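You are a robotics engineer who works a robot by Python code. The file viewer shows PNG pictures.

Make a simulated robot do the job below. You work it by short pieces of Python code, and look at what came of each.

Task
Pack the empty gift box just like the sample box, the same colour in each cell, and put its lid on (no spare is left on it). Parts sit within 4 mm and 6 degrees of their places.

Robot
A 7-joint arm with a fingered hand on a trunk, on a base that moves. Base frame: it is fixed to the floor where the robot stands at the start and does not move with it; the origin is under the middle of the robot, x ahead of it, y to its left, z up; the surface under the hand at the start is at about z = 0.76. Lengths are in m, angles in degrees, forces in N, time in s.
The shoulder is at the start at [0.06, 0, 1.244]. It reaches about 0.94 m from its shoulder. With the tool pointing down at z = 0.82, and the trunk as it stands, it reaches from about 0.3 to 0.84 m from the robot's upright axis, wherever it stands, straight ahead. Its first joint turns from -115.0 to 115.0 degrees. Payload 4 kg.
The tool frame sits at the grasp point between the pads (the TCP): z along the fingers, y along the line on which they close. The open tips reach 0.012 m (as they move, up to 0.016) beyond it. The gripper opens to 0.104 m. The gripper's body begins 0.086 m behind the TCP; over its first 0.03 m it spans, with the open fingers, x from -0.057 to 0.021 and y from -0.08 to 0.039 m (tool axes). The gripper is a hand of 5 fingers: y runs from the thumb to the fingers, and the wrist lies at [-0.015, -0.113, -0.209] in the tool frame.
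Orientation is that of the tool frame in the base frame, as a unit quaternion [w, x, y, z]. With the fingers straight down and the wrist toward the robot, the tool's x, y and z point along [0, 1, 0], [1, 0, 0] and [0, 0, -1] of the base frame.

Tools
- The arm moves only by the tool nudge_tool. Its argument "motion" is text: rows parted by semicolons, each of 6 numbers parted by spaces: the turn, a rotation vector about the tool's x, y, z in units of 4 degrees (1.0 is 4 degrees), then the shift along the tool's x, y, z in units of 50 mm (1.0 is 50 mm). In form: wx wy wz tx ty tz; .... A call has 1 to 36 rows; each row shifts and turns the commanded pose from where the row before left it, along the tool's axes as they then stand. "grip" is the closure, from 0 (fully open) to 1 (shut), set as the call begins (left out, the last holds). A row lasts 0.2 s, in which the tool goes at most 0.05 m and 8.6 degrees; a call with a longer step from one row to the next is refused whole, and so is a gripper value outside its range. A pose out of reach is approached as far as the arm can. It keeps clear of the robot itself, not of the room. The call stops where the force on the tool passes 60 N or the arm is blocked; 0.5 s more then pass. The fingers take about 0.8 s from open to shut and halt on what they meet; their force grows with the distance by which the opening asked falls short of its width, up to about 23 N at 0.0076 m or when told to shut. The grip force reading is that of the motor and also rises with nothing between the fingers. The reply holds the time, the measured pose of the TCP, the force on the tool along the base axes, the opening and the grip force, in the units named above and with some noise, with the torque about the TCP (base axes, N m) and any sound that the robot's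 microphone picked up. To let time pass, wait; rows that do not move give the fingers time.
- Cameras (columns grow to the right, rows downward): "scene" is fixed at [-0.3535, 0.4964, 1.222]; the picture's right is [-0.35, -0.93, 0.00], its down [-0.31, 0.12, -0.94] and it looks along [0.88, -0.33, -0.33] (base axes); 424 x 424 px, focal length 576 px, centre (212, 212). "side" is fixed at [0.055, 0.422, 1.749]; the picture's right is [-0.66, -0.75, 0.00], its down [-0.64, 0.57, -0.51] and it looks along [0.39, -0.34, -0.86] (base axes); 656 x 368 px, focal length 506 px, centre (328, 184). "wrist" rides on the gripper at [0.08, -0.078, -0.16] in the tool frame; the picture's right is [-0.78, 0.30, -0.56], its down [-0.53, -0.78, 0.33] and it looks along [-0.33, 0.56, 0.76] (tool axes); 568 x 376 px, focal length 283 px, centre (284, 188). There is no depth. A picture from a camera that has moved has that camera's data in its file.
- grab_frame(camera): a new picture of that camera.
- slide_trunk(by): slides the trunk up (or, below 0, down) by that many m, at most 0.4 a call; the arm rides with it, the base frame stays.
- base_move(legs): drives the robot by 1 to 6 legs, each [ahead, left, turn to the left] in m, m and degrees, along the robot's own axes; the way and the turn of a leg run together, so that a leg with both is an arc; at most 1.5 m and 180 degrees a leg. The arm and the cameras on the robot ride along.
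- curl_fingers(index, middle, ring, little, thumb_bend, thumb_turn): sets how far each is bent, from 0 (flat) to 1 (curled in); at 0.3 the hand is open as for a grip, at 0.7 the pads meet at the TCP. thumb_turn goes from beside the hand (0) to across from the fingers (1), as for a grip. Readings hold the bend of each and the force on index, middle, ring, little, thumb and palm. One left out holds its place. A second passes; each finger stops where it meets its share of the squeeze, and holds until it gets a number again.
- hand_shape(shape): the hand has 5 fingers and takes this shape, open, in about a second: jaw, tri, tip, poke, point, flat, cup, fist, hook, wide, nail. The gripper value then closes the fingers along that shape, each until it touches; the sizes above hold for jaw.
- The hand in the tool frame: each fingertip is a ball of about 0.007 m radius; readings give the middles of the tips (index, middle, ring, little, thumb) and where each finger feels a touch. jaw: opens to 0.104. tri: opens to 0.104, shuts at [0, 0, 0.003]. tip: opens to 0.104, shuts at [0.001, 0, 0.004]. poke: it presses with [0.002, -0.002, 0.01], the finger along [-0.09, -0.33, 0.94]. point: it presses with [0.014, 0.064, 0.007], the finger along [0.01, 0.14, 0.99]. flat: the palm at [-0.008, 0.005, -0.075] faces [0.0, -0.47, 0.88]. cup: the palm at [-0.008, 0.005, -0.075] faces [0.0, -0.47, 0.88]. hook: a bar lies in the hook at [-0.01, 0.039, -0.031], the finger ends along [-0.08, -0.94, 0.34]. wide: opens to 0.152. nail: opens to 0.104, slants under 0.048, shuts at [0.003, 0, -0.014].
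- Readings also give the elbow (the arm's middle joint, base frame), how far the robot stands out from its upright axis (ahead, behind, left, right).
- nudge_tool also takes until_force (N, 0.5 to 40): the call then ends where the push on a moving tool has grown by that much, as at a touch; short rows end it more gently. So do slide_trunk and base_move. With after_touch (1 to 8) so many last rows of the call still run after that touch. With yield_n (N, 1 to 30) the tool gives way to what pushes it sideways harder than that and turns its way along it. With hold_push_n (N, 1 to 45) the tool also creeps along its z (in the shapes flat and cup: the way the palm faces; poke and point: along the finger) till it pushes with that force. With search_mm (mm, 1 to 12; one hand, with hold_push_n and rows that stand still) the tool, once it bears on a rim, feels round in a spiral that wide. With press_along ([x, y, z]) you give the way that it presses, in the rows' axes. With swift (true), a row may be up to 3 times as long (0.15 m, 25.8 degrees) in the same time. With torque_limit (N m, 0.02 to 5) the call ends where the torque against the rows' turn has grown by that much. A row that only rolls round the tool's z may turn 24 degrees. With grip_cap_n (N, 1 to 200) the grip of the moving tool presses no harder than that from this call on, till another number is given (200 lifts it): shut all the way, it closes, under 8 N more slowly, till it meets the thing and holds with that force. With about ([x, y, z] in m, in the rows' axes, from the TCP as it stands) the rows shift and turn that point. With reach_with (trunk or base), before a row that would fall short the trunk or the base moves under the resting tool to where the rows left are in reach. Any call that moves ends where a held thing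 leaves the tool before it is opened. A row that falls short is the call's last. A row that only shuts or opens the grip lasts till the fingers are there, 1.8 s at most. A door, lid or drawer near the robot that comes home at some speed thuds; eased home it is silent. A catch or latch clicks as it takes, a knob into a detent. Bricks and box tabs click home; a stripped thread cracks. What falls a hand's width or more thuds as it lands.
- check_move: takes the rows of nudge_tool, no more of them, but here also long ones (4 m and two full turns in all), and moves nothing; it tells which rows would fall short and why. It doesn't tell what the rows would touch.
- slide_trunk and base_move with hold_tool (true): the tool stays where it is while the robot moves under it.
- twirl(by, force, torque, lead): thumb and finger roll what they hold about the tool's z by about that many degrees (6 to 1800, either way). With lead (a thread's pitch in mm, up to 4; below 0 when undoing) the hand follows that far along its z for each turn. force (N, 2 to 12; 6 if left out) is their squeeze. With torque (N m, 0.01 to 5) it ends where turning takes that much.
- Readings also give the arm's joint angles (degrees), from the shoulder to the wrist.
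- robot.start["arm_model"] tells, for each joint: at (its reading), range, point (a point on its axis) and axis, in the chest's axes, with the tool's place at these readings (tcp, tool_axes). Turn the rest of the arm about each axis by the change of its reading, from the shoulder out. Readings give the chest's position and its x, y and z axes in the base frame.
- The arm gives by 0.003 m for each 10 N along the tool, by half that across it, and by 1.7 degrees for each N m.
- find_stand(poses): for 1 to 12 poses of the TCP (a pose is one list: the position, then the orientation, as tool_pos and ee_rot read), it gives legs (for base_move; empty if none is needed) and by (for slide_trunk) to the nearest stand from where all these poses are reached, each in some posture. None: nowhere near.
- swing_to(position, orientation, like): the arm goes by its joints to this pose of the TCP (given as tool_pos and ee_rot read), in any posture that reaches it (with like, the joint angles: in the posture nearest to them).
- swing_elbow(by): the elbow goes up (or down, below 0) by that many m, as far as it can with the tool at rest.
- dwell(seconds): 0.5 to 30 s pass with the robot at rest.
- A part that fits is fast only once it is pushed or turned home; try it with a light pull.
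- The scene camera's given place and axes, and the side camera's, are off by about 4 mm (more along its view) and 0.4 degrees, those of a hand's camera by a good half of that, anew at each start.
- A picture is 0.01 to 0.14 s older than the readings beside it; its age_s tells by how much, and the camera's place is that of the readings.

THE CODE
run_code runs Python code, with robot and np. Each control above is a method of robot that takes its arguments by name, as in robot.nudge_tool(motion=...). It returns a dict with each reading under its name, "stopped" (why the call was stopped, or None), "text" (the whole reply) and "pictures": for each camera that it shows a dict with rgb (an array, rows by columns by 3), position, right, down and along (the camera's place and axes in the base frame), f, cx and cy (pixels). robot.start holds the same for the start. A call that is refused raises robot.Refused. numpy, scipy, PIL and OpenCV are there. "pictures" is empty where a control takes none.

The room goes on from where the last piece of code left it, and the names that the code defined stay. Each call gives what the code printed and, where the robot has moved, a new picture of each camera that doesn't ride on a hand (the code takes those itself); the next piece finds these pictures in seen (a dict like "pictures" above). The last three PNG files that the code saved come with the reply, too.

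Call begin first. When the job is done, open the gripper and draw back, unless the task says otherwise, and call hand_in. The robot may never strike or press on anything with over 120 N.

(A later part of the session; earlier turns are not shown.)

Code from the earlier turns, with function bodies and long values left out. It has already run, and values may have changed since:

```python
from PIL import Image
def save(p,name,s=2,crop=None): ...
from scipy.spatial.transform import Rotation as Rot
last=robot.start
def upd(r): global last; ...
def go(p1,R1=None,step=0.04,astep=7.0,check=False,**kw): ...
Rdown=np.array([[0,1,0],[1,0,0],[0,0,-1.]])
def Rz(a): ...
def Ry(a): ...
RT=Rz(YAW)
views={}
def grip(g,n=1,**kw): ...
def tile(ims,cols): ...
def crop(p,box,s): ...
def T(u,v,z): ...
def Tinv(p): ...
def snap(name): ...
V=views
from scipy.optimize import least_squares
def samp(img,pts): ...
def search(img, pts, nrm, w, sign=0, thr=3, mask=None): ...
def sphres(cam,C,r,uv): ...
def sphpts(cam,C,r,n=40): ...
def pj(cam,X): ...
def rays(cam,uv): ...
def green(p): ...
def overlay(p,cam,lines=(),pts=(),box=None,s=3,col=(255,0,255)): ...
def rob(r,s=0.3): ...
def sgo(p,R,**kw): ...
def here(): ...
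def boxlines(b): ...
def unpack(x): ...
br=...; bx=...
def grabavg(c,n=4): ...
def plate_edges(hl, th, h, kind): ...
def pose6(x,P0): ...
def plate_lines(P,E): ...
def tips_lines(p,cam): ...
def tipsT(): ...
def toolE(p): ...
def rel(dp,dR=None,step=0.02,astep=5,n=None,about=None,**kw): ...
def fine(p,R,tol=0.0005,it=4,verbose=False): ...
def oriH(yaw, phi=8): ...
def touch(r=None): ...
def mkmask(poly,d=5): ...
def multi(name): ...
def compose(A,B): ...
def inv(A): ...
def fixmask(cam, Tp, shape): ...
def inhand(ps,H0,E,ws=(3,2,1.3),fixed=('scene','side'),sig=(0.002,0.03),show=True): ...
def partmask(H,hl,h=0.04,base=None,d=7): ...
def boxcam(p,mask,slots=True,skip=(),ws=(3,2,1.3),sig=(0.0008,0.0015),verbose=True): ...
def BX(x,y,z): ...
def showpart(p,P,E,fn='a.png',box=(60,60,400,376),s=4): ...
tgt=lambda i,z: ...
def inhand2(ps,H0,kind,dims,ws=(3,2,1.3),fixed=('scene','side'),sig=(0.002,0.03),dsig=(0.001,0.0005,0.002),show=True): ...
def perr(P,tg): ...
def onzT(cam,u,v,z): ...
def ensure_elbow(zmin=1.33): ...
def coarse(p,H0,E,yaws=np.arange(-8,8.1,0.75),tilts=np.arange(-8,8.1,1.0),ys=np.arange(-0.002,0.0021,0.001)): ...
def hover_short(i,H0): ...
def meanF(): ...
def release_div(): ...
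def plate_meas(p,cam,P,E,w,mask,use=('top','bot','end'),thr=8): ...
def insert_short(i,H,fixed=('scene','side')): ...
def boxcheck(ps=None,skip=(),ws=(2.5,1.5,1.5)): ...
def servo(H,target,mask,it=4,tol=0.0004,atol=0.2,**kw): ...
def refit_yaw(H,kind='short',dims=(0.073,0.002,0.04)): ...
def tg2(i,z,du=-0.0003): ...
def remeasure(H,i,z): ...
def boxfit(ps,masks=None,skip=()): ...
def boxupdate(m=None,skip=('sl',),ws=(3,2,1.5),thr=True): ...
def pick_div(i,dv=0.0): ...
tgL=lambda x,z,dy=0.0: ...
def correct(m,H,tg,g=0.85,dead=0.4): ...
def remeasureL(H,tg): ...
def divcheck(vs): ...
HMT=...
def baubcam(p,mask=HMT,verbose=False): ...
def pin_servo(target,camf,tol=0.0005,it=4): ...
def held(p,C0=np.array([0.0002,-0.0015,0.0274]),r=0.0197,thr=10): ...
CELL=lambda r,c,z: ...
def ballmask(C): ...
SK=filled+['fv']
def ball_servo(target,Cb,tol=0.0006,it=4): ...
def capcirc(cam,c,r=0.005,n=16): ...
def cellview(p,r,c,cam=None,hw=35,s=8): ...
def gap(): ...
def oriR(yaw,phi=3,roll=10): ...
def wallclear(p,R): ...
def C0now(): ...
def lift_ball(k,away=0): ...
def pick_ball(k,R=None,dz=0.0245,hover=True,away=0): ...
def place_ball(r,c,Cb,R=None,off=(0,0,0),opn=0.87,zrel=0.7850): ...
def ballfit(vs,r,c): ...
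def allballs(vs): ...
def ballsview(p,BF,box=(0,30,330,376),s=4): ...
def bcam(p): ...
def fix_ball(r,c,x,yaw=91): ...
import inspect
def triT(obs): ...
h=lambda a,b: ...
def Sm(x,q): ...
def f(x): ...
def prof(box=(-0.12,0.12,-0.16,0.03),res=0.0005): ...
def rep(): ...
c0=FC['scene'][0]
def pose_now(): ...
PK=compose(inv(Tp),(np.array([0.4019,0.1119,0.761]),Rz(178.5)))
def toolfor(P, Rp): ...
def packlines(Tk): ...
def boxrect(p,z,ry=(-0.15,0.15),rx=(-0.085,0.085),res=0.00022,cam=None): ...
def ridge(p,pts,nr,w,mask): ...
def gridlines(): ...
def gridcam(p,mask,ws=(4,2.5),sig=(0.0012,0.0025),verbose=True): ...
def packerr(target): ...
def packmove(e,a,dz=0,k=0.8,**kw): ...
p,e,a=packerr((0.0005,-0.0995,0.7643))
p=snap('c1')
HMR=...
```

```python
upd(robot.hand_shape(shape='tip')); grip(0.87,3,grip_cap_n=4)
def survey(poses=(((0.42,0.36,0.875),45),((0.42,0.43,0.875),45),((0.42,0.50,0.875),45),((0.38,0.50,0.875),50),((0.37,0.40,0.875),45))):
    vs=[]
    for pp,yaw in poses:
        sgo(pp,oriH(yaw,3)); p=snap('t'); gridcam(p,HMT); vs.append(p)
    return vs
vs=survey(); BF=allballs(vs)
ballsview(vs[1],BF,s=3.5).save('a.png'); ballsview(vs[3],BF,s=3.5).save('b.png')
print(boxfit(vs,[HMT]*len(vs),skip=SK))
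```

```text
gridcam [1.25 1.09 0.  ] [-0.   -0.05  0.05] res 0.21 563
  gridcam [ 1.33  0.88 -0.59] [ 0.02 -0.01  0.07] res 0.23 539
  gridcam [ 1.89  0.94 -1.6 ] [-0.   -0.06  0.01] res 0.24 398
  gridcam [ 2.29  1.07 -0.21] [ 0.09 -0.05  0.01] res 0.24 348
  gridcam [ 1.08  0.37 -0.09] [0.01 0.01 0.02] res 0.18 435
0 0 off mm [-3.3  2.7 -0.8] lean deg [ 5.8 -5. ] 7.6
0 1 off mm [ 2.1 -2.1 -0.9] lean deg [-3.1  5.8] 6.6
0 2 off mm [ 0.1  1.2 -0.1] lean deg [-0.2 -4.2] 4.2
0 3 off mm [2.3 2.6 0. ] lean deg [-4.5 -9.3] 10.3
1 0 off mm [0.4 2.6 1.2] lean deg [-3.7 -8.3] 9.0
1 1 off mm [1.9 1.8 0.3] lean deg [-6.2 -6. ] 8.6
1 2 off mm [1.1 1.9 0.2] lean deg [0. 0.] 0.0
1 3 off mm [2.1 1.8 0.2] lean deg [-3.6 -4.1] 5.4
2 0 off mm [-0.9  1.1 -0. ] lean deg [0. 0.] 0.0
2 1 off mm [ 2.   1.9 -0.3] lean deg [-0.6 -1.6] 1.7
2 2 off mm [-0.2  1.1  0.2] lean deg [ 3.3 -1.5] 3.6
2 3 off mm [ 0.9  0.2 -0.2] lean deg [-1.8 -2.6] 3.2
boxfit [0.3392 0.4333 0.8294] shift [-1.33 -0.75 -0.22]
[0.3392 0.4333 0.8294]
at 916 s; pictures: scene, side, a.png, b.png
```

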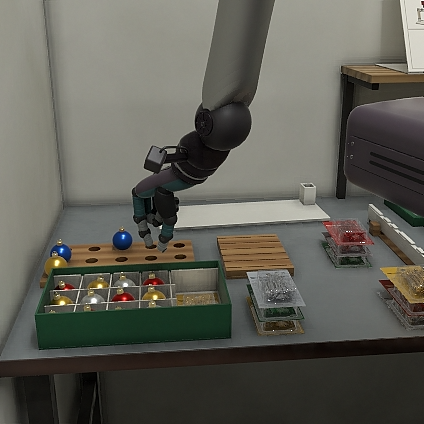

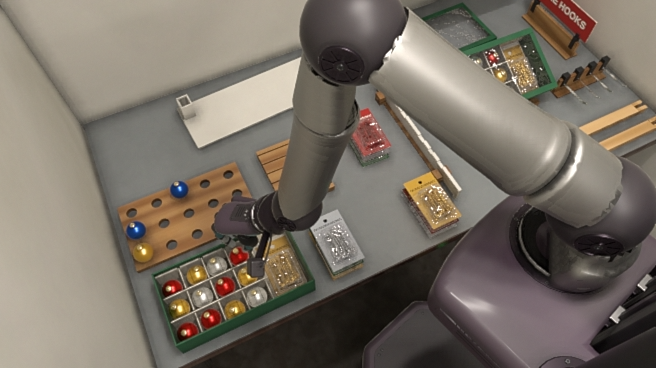

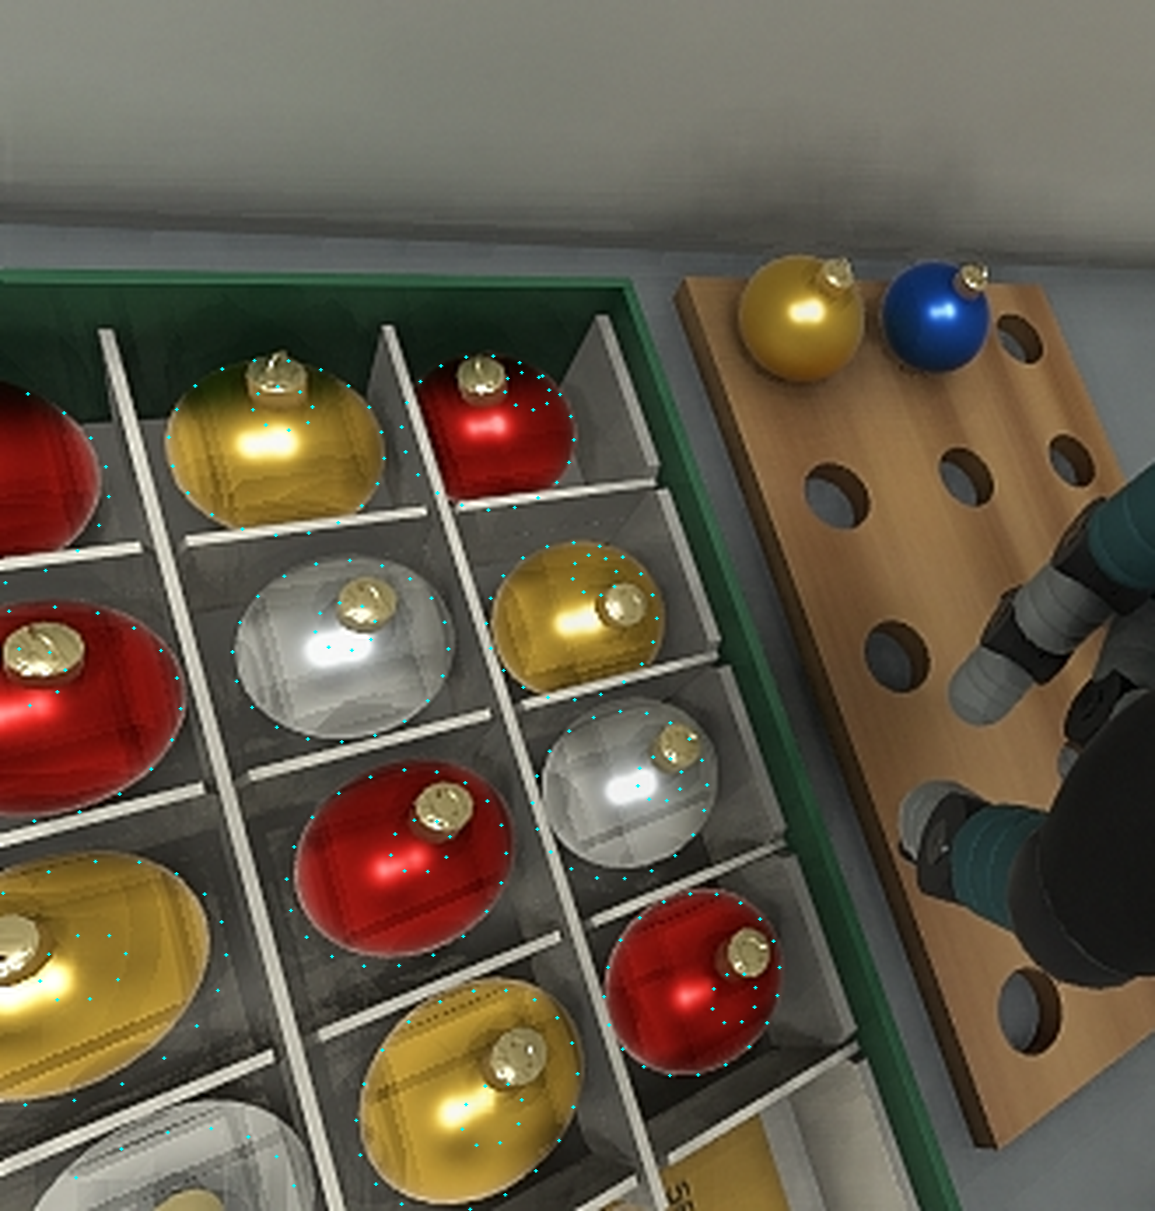

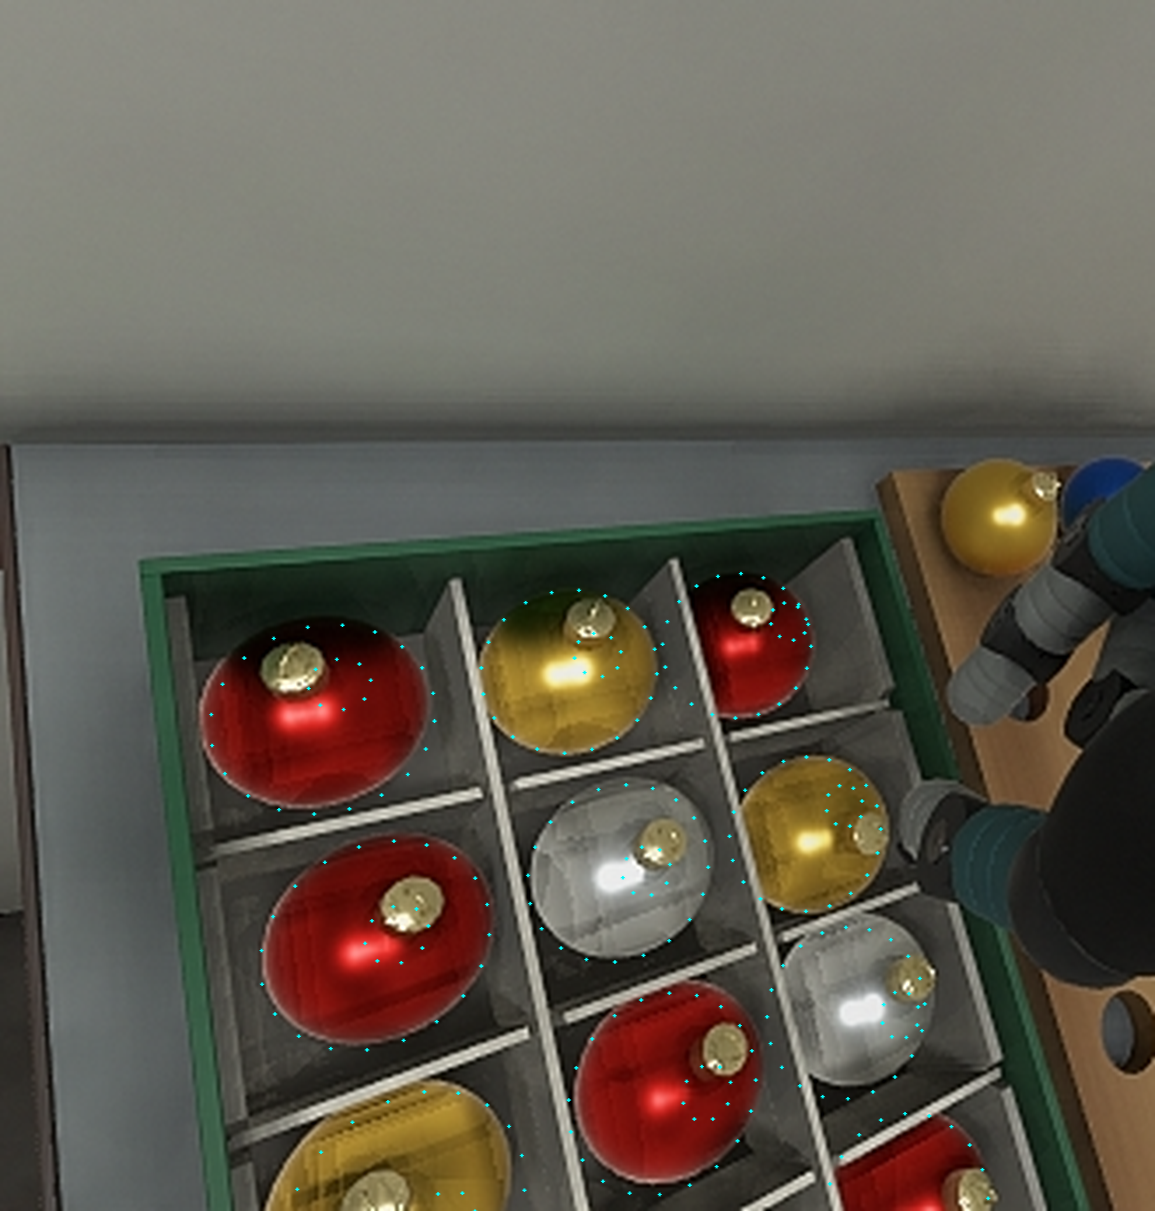

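```python
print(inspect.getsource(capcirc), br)
def capring(C,ax,h,r,n=20):
    a=np.cross(ax,[0,1,0]); a/=np.linalg.norm(a); b=np.cross(ax,a); t=np.linspace(0,2*np.pi,n,endpoint=False)
    d=np.cos(t)[:,None]*a+np.sin(t)[:,None]*b
    return C+h*ax+r*d,d
def capscore(vs,C,l):
    ax=np.r_[l,1.]; ax/=np.linalg.norm(ax); tot=0;n=0
    for p in vs:
        cam=p['cam']
        if (C-cam[0])@cam[1][:,2]<0.1: continue
        X,d=capring(C,ax,0.0257,0.005); Xb,_=capring(C,ax,0.0190,0.005)
        view=cam[0]-C; view/=np.linalg.norm(view); front=(d@view)>0
        X=np.where(front[:,None],Xb,X)     # silhouette: far half of the top ring, near half of the foot ring
        uv=pj(cam,X); nr=pj(cam,X+d*1e-4)-uv; nr/=np.linalg.norm(nr,axis=1,keepdims=True)
        ok=(uv[:,0]>3)&(uv[:,0]<565)&(uv[:,1]>3)&(uv[:,1]<373); ok[ok]&=~HMT[uv[ok,1].astype(int),uv[ok,0].astype(int)]
        if ok.sum()<12: continue
        g=np.linalg.norm(np.stack([samp(p['col'][...,c],uv[ok]+nr[ok]*0.8)-samp(p['col'][...,c],uv[ok]-nr[ok]*0.8) for c in range(3)],-1),axis=-1)
        tot+=np.sqrt(np.minimum(g,70)).mean(); n+=1
    return tot/max(n,1)
def sphfit(vs,r,c,x0=None):
    C0=CELL(r,c,0.7833); Rb=Rz(bx[2]); x=np.zeros(3) if x0 is None else x0.copy()
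    for w in (6,4,2,1.3):
        C=C0+x; Ms=[]
        for p in vs:
            cam=p['cam']; green(p)
            if (C-cam[0])@cam[1][:,2]<0.1: continue
            pts,nr=sphpts(cam,C,br,60); o,ok=search(p['col'],pts,nr,w,0,8,HMT)
            d=rays(cam,o); q=(cam[0]+d*((0.804-cam[0][2])/d[:,2:])-C0)@Rb; ok&=(np.abs(q[:,:2]).max(1)<0.0205)
            q=(cam[0]+d*((0.8175-cam[0][2])/d[:,2:])-BX(0,0,0))@Rb; ok&=(np.abs(q[:,0])<0.071)&(np.abs(q[:,1])<0.134)
            Ms.append((cam,o[ok]))
        f=lambda x: np.concatenate([x[2:]/0.0003,x[:2]/0.005]+[rob(sphres(cam,C0+x,br,o))/0.5 for cam,o in Ms])
        x=least_squares(f,x,x_scale='jac').x
    return x
from scipy.optimize import minimize
def allballs2(vs,which=None):
    out={}
    for r,c in which or [(r,c) for r in range(3) for c in range(4)]:
        x=sphfit(vs,r,c); C=CELL(r,c,0.7833)+x
        g=np.linspace(-0.42,0.42,29); sc=np.array([[capscore(vs,C,(a,b)) for b in g] for a in g]); i,j=np.unravel_index(sc.argmax(),sc.shape)
        l=minimize(lambda l:-capscore(vs,C,l),[g[i],g[j]],method='Nelder-Mead',options=dict(xatol=1e-3,initial_simplex=np.array([g[i],g[j]])+np.array([[0,0],[.015,0],[0,.015]]))).x
        out[r,c]=np.r_[x,l]; print(r,c,'off',(x*1000).round(1),'|%.1f|'%(np.linalg.norm(x[:2])*1000),'lean',np.degrees(np.arctan(l)).round(1),'|%.1f|'%np.degrees(np.arctan(np.linalg.norm(l))),'score %.1f'%sc.max())
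    return out
BF=allballs2(vs); ballsview(vs[1],BF,s=3.5).save('a.png')
pa=grabavg('wrist',4); upd(robot.dwell(seconds=20)); pb=grabavg('wrist',4)
Image.fromarray(np.clip(np.abs(pa['rgb'].astype(int)-pb['rgb'].astype(int))*6,0,255).astype(np.uint8)).resize((1136,752)).save('b.png')
```

```text
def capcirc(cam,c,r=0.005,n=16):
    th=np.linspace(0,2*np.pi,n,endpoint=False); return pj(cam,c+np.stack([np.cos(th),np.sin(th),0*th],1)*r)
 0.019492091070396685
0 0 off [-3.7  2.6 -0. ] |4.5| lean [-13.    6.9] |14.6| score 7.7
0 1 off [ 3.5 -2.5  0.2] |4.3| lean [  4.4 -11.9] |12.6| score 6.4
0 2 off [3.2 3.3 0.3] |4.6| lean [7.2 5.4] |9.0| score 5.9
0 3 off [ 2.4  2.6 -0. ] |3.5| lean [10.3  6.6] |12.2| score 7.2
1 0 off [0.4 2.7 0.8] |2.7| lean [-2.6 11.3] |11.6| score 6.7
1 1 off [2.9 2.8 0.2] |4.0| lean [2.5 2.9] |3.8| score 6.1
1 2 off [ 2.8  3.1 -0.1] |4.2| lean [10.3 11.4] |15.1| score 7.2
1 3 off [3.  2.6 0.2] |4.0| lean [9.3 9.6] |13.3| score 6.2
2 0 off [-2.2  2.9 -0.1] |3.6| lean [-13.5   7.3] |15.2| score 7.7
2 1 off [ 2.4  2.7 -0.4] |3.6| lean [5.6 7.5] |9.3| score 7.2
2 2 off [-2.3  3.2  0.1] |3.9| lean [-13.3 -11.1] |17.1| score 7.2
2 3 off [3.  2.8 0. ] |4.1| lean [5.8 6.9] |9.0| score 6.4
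at 936 s; pictures: scene, side, a.png, b.png
```

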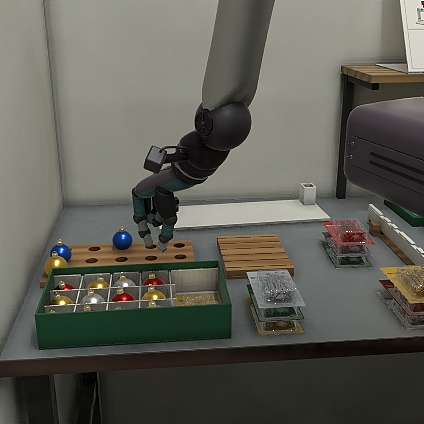

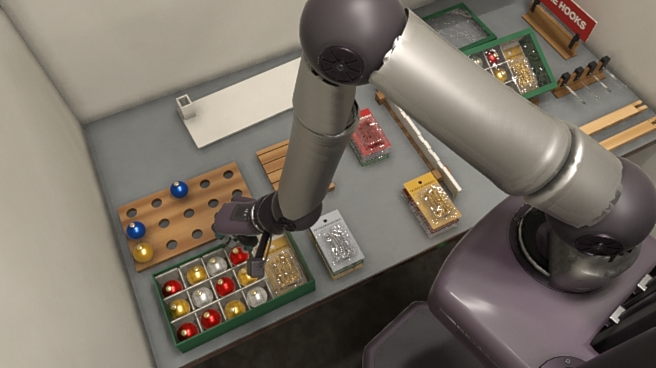

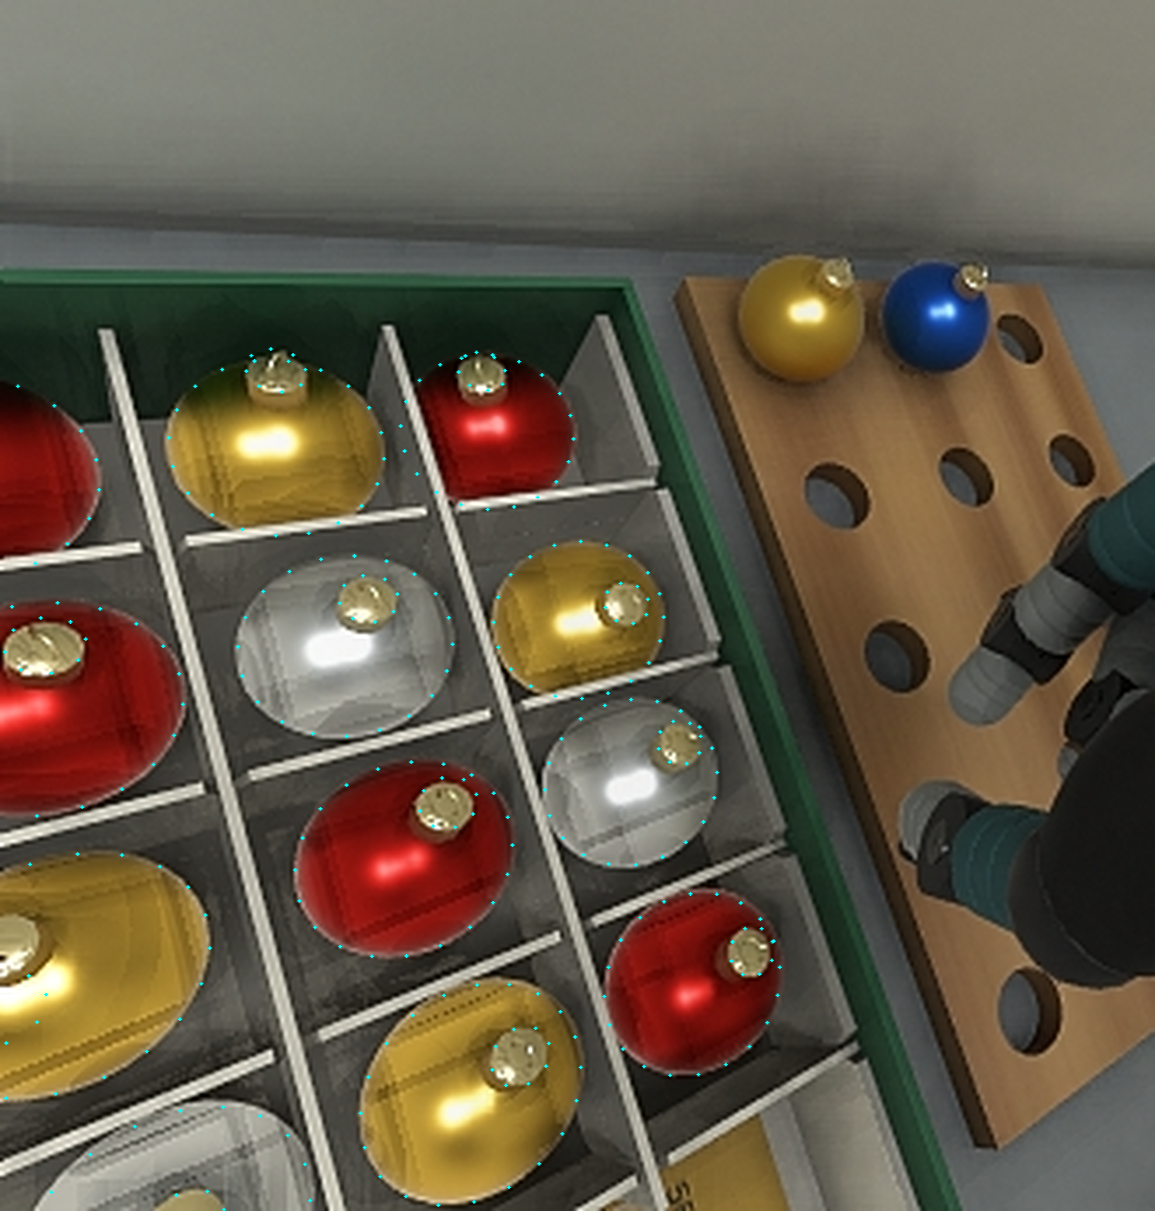

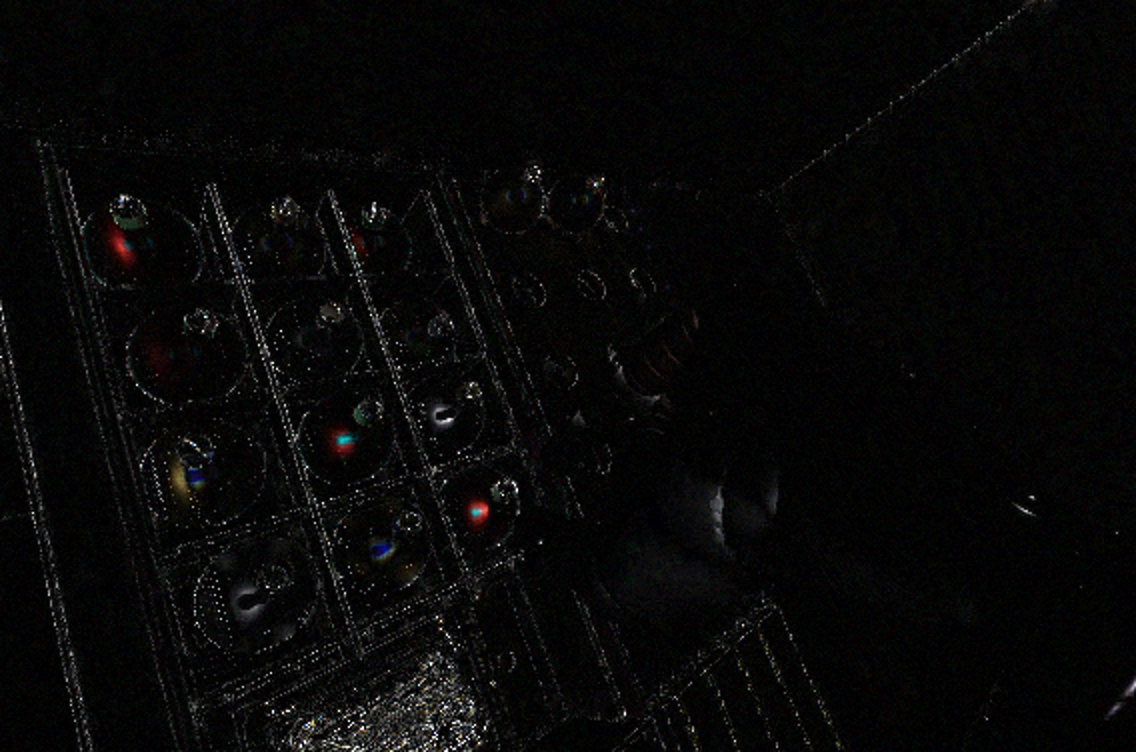

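```python
print({k:(Tinv(v['tool'][0]).round(3).tolist() if 'tool' in v else None) for k,v in views.items() if k[0] in 'vmq'})
print(type(V), len(V) if hasattr(V,'__len__') else '')
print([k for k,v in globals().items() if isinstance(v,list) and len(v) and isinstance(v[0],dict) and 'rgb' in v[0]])
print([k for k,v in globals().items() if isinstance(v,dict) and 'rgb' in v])
tile([crop(views[k],(0,0,330,376),1.5) for k in ['v1','v2','v3','v4','v5','v6']],3).save('a.png')
```

```text
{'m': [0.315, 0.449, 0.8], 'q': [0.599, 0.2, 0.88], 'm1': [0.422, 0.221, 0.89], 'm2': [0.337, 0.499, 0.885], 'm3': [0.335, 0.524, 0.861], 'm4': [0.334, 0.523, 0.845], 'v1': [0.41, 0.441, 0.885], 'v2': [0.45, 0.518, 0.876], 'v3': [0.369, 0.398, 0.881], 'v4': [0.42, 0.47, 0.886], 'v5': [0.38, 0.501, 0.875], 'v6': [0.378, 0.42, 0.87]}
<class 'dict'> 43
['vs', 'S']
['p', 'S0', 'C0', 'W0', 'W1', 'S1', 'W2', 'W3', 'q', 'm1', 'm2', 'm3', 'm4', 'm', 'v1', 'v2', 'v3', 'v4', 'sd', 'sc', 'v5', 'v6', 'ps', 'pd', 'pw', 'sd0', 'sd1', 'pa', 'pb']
at 936 s; pictures: a.png
```

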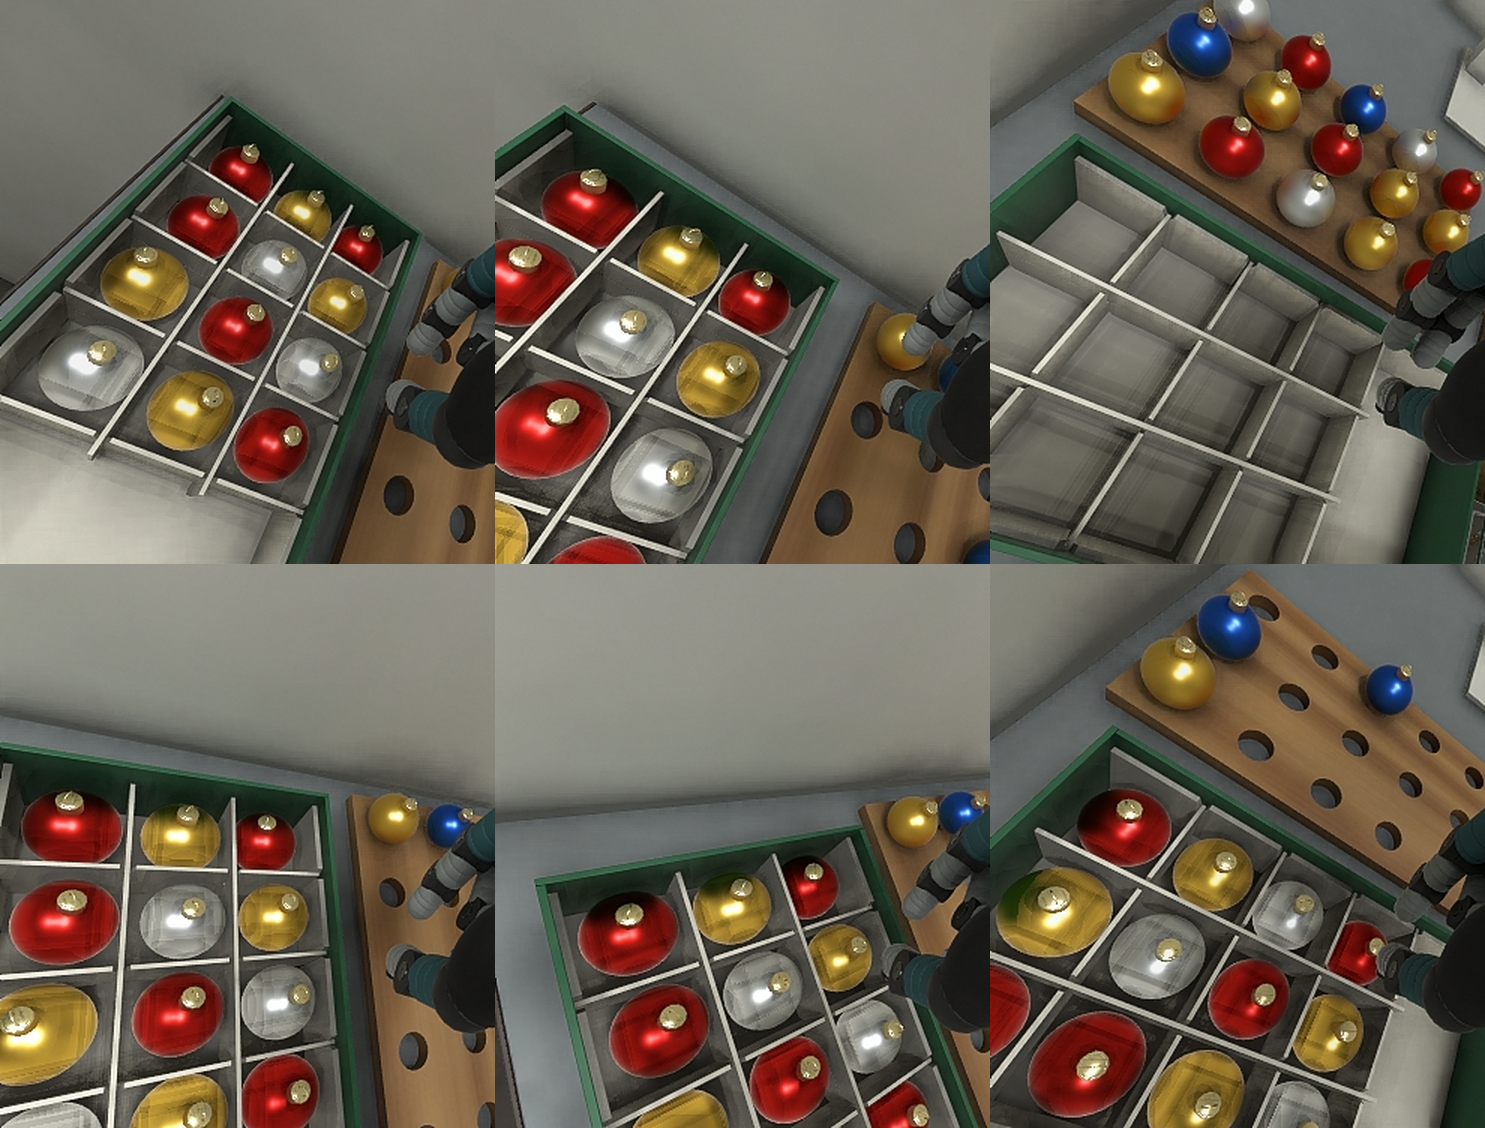

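```python
for ks in (['v1','v2','v6'],['v4','v5','pk0']):
    for k in ks: gridcam(views[k],HMT,sig=(0.002,0.003))
    print(ks); _=allballs2([views[k] for k in ks])
```

```text
gridcam [0.02 0.35 0.42] [-0.04 -0.03  0.08] res 0.15 689
  gridcam [ 1.16  0.25 -1.62] [-0.01 -0.01 -0.06] res 0.22 485
  gridcam [ 2.11  2.52 -0.75] [-0.16  0.01 -0.26] res 0.26 442
['v1', 'v2', 'v6']
0 0 off [-2.6  2.2  0.1] |3.4| lean [ -9.1 -14.4] |16.9| score 6.2
0 1 off [1.9 1.7 0.7] |2.6| lean [-11.  -15.5] |18.7| score 5.8
0 2 off [2.6 2.  0.3] |3.3| lean [9.2 1.9] |9.4| score 5.8
0 3 off [ 0.6  2.7 -0.1] |2.7| lean [-12.3  -7.4] |14.3| score 6.1
1 0 off [ 0.6 -0.8  0.4] |1.0| lean [ -8.6 -13.4] |15.8| score 6.3
1 1 off [2.  1.6 0.4] |2.6| lean [3.5 1.2] |3.7| score 5.9
1 2 off [0.6 1.6 0.5] |1.7| lean [-0.2 -4.3] |4.3| score 6.1
1 3 off [0.3 0.3 0.4] |0.4| lean [0.5 0.1] |0.5| score 6.4
2 0 off [0.7 2.6 0.2] |2.7| lean [-4.7  8.1] |9.3| score 7.7
2 1 off [1.5 0.9 0.6] |1.7| lean [ 0.6 -3.9] |3.9| score 6.4
2 2 off [ 1.6  0.7 -0. ] |1.8| lean [-15.5  -7.3] |17.0| score 7.3
2 3 off [2.5 2.3 0.3] |3.4| lean [ -2.2 -12. ] |12.2| score 7.1
  gridcam [ 0.61 -0.12  0.35] [ 0.07  0.07 -0.04] res 0.23 498
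  gridcam [ 1.77  1.14 -0.09] [ 0.12  0.07 -0.09] res 0.21 344
  gridcam [ 0.18  0.55 -0.9 ] [-0.02 -0.01 -0.05] res 0.13 428
['v4', 'v5', 'pk0']
0 0 off [-2.8  2.4  0.1] |3.7| lean [-8.9  7.2] |11.4| score 7.6
0 1 off [2.6 2.7 0.3] |3.8| lean [0.7 4.7] |4.7| score 6.1
0 2 off [3.  2.2 0.4] |3.7| lean [7.9 1.6] |8.1| score 6.5
0 3 off [ 0.8  2.8 -0.2] |2.9| lean [6.9 6.9] |9.7| score 7.6
1 0 off [0.5 1.7 0.6] |1.7| lean [-1.8  9.5] |9.6| score 7.1
1 1 off [2.5 2.  0.4] |3.2| lean [2.  0.8] |2.2| score 6.4
1 2 off [ 1.6  3.  -0.2] |3.4| lean [ 6.3 11.8] |13.3| score 7.3
1 3 off [ 2.6  2.9 -0. ] |3.9| lean [ -9.7 -16.7] |19.0| score 7.6
2 0 off [0.6 2.7 0.1] |2.8| lean [-3.7  7.4] |8.2| score 7.5
2 1 off [2.3 2.8 0. ] |3.6| lean [5.2 8.2] |9.7| score 7.7
2 2 off [-2.1  3.2  0. ] |3.9| lean [-18.7  14.4] |23.1| score 7.1
2 3 off [ 1.6  0.  -0. ] |1.6| lean [ -2.9 -11.3] |11.6| score 6.8
at 936 s; pictures: none, as the robot has not moved
```

```python
P=np.array([0.48,0.33,0.93]); d=P+[0,0,0.03]-c0; d/=np.linalg.norm(d)
yaw=np.degrees(np.arctan2(d[1],d[0])); ph=np.degrees(np.arcsin(d[2]))
sgo((0.42,0.38,0.93),oriH(60,0)); sgo(P,RT@Rz(yaw)@Ry(-ph)@Rz(90)@Rdown)
def prof2(): 
    return prof((-0.125,0.105,-0.10,0.02),res=0.0004)
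ims=[]
def cf(**k):
    upd(robot.curl_fingers(**k)); print(k); rep()
cf(index=0,middle=0,ring=0,little=0,thumb_bend=0,thumb_turn=1); cf(index=0,middle=0,ring=0,little=0,thumb_bend=0,thumb_turn=1); ims.append(prof2())
cf(index=0.05,middle=0.05,ring=0.05,little=0.05,thumb_turn=0.85); ims.append(prof2())
upd(robot.hand_shape(shape='flat')); rep(); ims.append(prof2())
cf(thumb_bend=0,thumb_turn=1); ims.append(prof2())
upd(robot.hand_shape(shape='cup')); rep(); ims.append(prof2())
cf(thumb_bend=0,thumb_turn=1); ims.append(prof2())
upd(robot.hand_shape(shape='wide')); grip(0,3,grip_cap_n=200); rep(); ims.append(prof2())
cf(index=0.05,middle=0.05,ring=0.05,little=0.0); ims.append(prof2())
cf(index=0.0,middle=0.0,ring=0.0,little=0.0); ims.append(prof2())
tile(ims,3).save('a.png')
```

```text
{'index': 0, 'middle': 0, 'ring': 0, 'little': 0, 'thumb_bend': 0, 'thumb_turn': 1}
fingers [0.54, 0.89, 0.91, 0.93, 0.35, 0.96] [[0.0024, 0.0246, 0.0078], [-0.0099, -0.0016, -0.0404], [-0.0259, -0.0082, -0.0483], [-0.0365, -0.0077, -0.0587], [0.005, -0.0431, 0.0058]] 0.0524
{'index': 0, 'middle': 0, 'ring': 0, 'little': 0, 'thumb_bend': 0, 'thumb_turn': 1}
fingers [0.43, 0.84, 0.86, 0.89, 0.12, 0.97] [[0.0068, 0.0373, 0.0067], [-0.0095, 0.0008, -0.0334], [-0.0253, -0.0039, -0.0398], [-0.0376, -0.0081, -0.0493], [0.003, -0.0729, -0.0037]] 0.0955
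{'index': 0.05, 'middle': 0.05, 'ring': 0.05, 'little': 0.05, 'thumb_turn': 0.85}
fingers [0.38, 0.8, 0.82, 0.84, 0.07, 0.9] [[0.0074, 0.0441, 0.0062], [-0.0095, 0.003, -0.0233], [-0.0268, -0.0009, -0.0324], [-0.0375, -0.0035, -0.043], [0.011, -0.0769, -0.0062]] 0.1074
flat [0.02, 0.03, 0.03, 0.14, 0.33, 0.08] [[0.0106, 0.0927, -0.0196], [-0.0115, 0.1027, -0.0155], [-0.0328, 0.0937, -0.0202], [-0.0551, 0.0689, -0.0286], [0.0446, 0.0553, -0.0466]] 0.0001
{'thumb_bend': 0, 'thumb_turn': 1}
fingers [0.03, 0.01, 0.01, 0.0, 0.33, 0.11] [[0.0114, 0.0931, -0.0208], [-0.0106, 0.1057, -0.0187], [-0.0335, 0.0969, -0.0242], [-0.0548, 0.0751, -0.0352], [0.065, 0.0394, -0.0455]] 0.0634
cup [0.0, 0.0, 0.0, 0.0, 0.79, 0.24] [[0.0193, 0.099, -0.0277], [-0.0094, 0.1073, -0.0197], [-0.0378, 0.0996, -0.0281], [-0.0633, 0.0777, -0.0389], [0.0537, 0.0401, -0.0352]] 0.0588
{'thumb_bend': 0, 'thumb_turn': 1}
fingers [0.0, 0.0, 0.0, 0.0, 0.75, 0.26] [[0.0193, 0.099, -0.0277], [-0.0092, 0.1103, -0.0244], [-0.0378, 0.0996, -0.0281], [-0.0639, 0.0767, -0.0397], [0.0693, 0.0221, -0.0299]] 0.0764
wide [0.14, 0.16, 0.13, 0.0, 0.0, 1.0] [[0.0061, 0.0831, -0.0139], [-0.0114, 0.0834, -0.0134], [-0.0267, 0.0842, -0.0174], [-0.046, 0.078, -0.0383], [0.0006, -0.0831, -0.0148]] 0.1508
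{'index': 0.05, 'middle': 0.05, 'ring': 0.05, 'little': 0.0}
fingers [0.06, 0.14, 0.08, 0.0, 0.0, 1.0] [[0.0106, 0.0912, -0.0188], [-0.0102, 0.0878, -0.0072], [-0.0312, 0.0891, -0.0167], [-0.0539, 0.0775, -0.0381], [0.0006, -0.0831, -0.0148]] 0.1596
{'index': 0.0, 'middle': 0.0, 'ring': 0.0, 'little': 0.0}
fingers [0.01, 0.02, 0.0, 0.0, 0.0, 1.0] [[0.0116, 0.0959, -0.0251], [-0.0104, 0.1043, -0.0181], [-0.0324, 0.0977, -0.0243], [-0.0539, 0.0775, -0.0381], [0.0006, -0.0831, -0.0148]] 0.1649
at 952 s; pictures: scene, side, a.png
```

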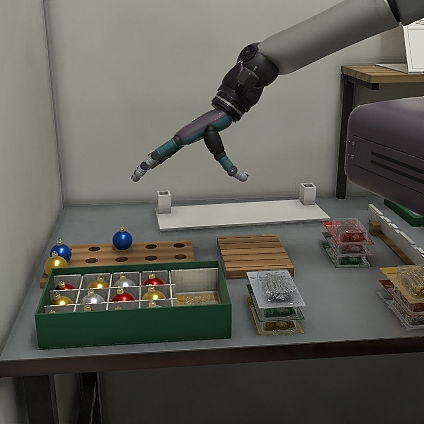

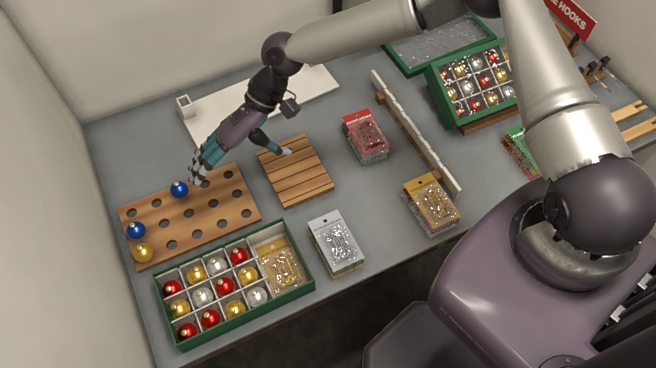

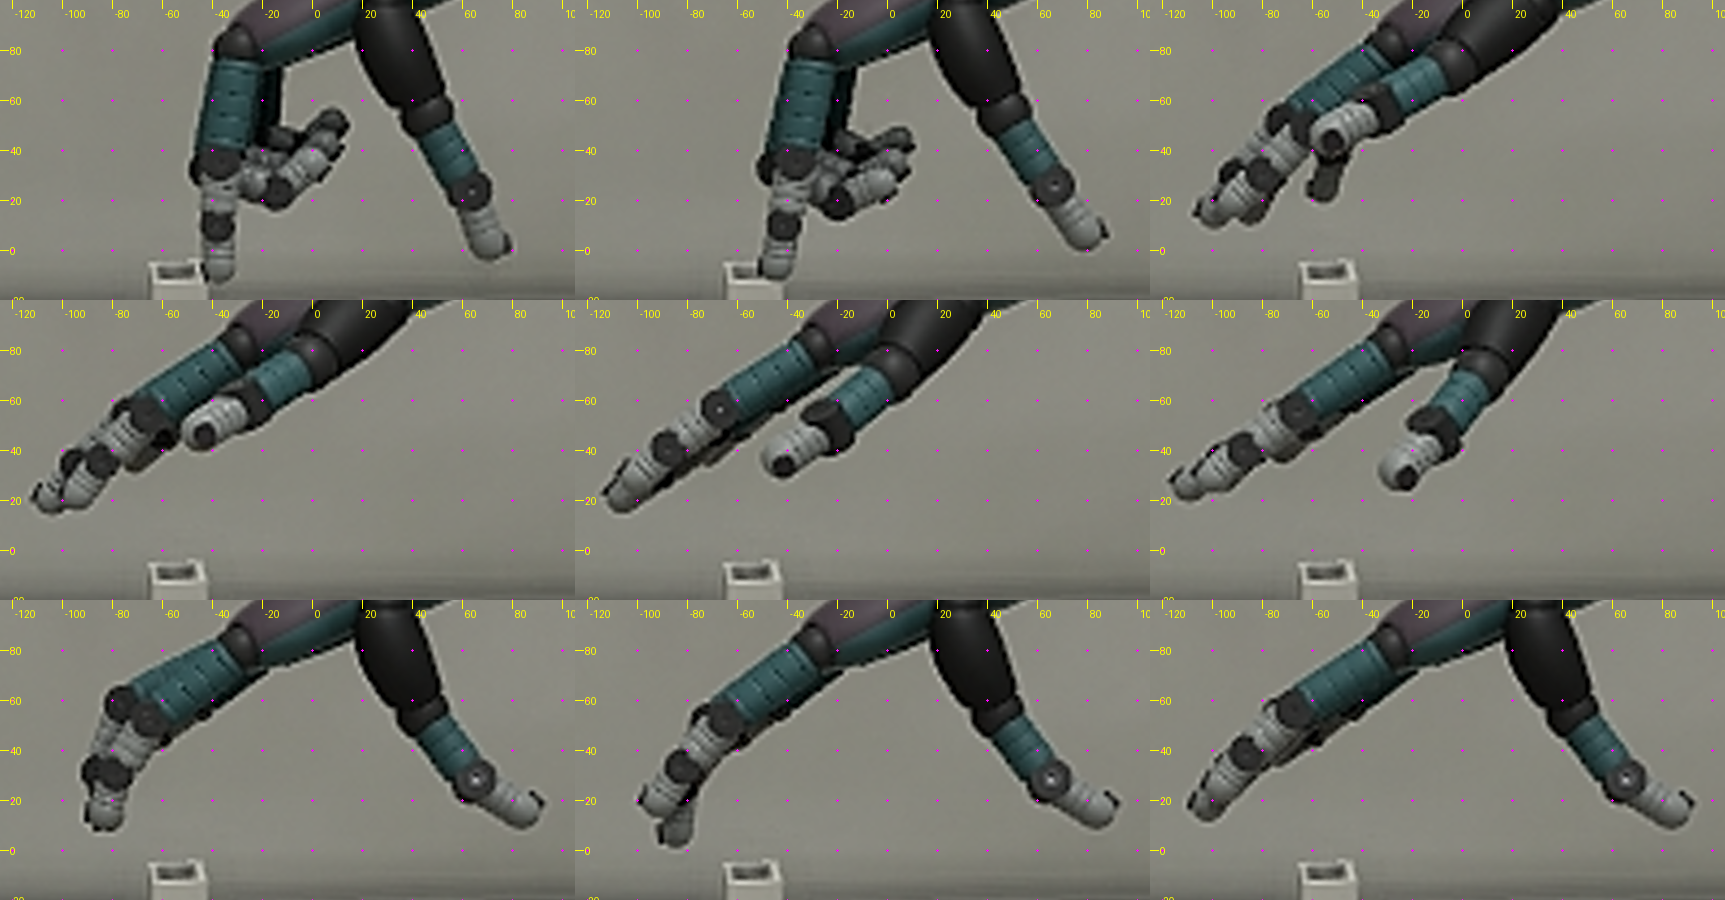

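```python
def qof(R): q=Rot.from_matrix(R).as_quat(); return [q[3],q[0],q[1],q[2]]
R=oriH(1,0)
poses=[list(T(0.752,-0.303,0.772))+qof(R),list(T(0.752,-0.303,0.82))+qof(R),list(T(0.331,0.434,0.81))+qof(R)]
print(robot.find_stand(poses=[[float(x) for x in q] for q in poses])['text'])
print(go(T(0.752,-0.303,0.772),R,check=True))
print(last['text'])
```

```text
legs: [[0.15, -0.15, 0.0]]
by: 0.0
would fall short: row 18 (row 18: the arm would meet the robot's body; short by 0.036 m and 4.0 degrees; the last pose is in reach with the trunk moved by -0.1 m; with reach_with the robot looks for a place from which the rows are in reach)
fingertips at the last pose, as now bent (base frame): [[0.74, -0.507, 0.797], [0.742, -0.531, 0.79], [0.731, -0.551, 0.796], [0.706, -0.566, 0.81], [0.564, -0.473, 0.786]]
time: 952.4
tool_pos: [0.5512, 0.1896, 0.9296]
ee_rot: [-0.136, 0.163, 0.977, 0.021]
wrist_force: [0.0, -0.4, 0.7]
mean force: [-0.18, -0.06, 0.03]
torque: [0.03, 0.03, 0.0]
gripper_width: 0.1649
gripper_force: 0.1
shape: fingers
bend: [0.01, 0.02, 0.0, 0.0, 0.0, 1.0]
finger forces: [0.0, 0.1, 0.0, 0.0, 0.0, 0.0]
fingertips: [[0.0116, 0.0959, -0.0251], [-0.0104, 0.1043, -0.0181], [-0.0324, 0.0977, -0.0243], [-0.0539, 0.0775, -0.0381], [0.0006, -0.0831, -0.0148]]
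joint angles: [29.5, 83.6, 62.8, 80.4, -36.4, 41.9, -45.4]
elbow: [0.3617, -0.1735, 1.2797]
trunk travel left (down, up): [-0.822, 0.168]
robot x, y, heading: [0.0019, -0.0012, 0.0]
stands out: [0.646, 0.276, 0.294, 0.276]
chest position: [0.0023, -0.0002, 1.2405]
chest axes: [[1.0, 0.0, -0.002], [0.0, 1.0, -0.0004], [0.002, 0.0004, 1.0]]
at 952 s; pictures: scene, side
```

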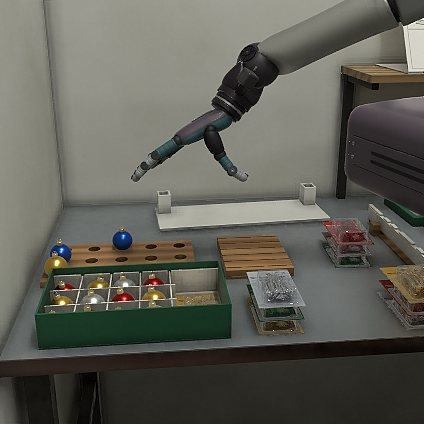

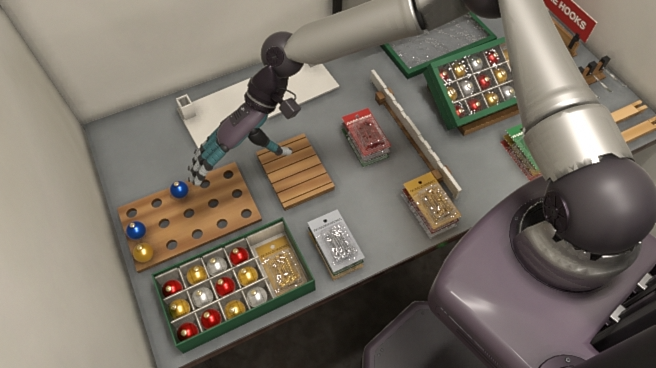

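```python
upd(robot.hand_shape(shape='tip')); grip(0.87,3,grip_cap_n=200)
sgo((0.45,0.33,0.95),oriH(45,3))
mv=RT@np.array([0,-0.17,0])
upd(robot.base_move(legs=[[float(mv[0]),float(mv[1]),0.0]])); print(last['stopped']); print(last['text'])
bx[:3]=[0.3392,0.4333,0.83]
sgo((0.42,0.30,0.90),oriH(45,3)); p=snap('t'); gridcam(p,HMT,ws=(6,4,2.5),sig=(0.004,0.008))
overlay(p,p['cam'],gridlines(),box=(0,0,420,376),s=2.5).save('a.png')
print(go(T(0.752,-0.303,0.772),oriH(1,0),check=True))
```

```text
None
time: 959.4
tool_pos: [0.4772, 0.0336, 0.9501]
ee_rot: [0.014, 0.503, 0.864, 0.024]
wrist_force: [-0.3, 0.1, 0.1]
torque: [-0.02, -0.01, 0.01]
gripper_width: 0.0139
gripper_force: 0.0
shape: tip
bend: [0.65, 0.93, 0.95, 0.96, 0.65, 1.0]
finger forces: [0.1, 0.0, 0.1, 0.1, 0.0, 0.1]
fingertips: [[0.0014, 0.013, 0.004], [-0.0092, -0.0033, -0.0474], [-0.0252, -0.0071, -0.0549], [-0.0364, -0.0089, -0.0618], [-0.0002, -0.0156, 0.0031]]
joint angles: [-11.7, 47.0, 8.0, 112.3, -11.0, -18.6, -2.8]
elbow: [0.2645, -0.1078, 1.4796]
trunk travel left (down, up): [-0.82, 0.17]
robot x, y, heading: [-0.0454, -0.1607, -0.0]
stands out: [0.571, 0.276, 0.276, 0.276]
chest position: [-0.0455, -0.1609, 1.2398]
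chest axes: [[1.0, 0.0001, -0.0015], [-0.0001, 1.0, -0.0009], [0.0015, 0.0009, 1.0]]
  gridcam [ 0.04 -0.24 -0.83] [-0.    0.05 -0.07] res 0.17 426
every row is in reach
fingertips at the last pose, as now bent (base frame): [[0.654, -0.498, 0.767], [0.637, -0.504, 0.818], [0.629, -0.518, 0.827], [0.625, -0.528, 0.834], [0.627, -0.492, 0.768]]
at 961 s; pictures: scene, side, a.png
```

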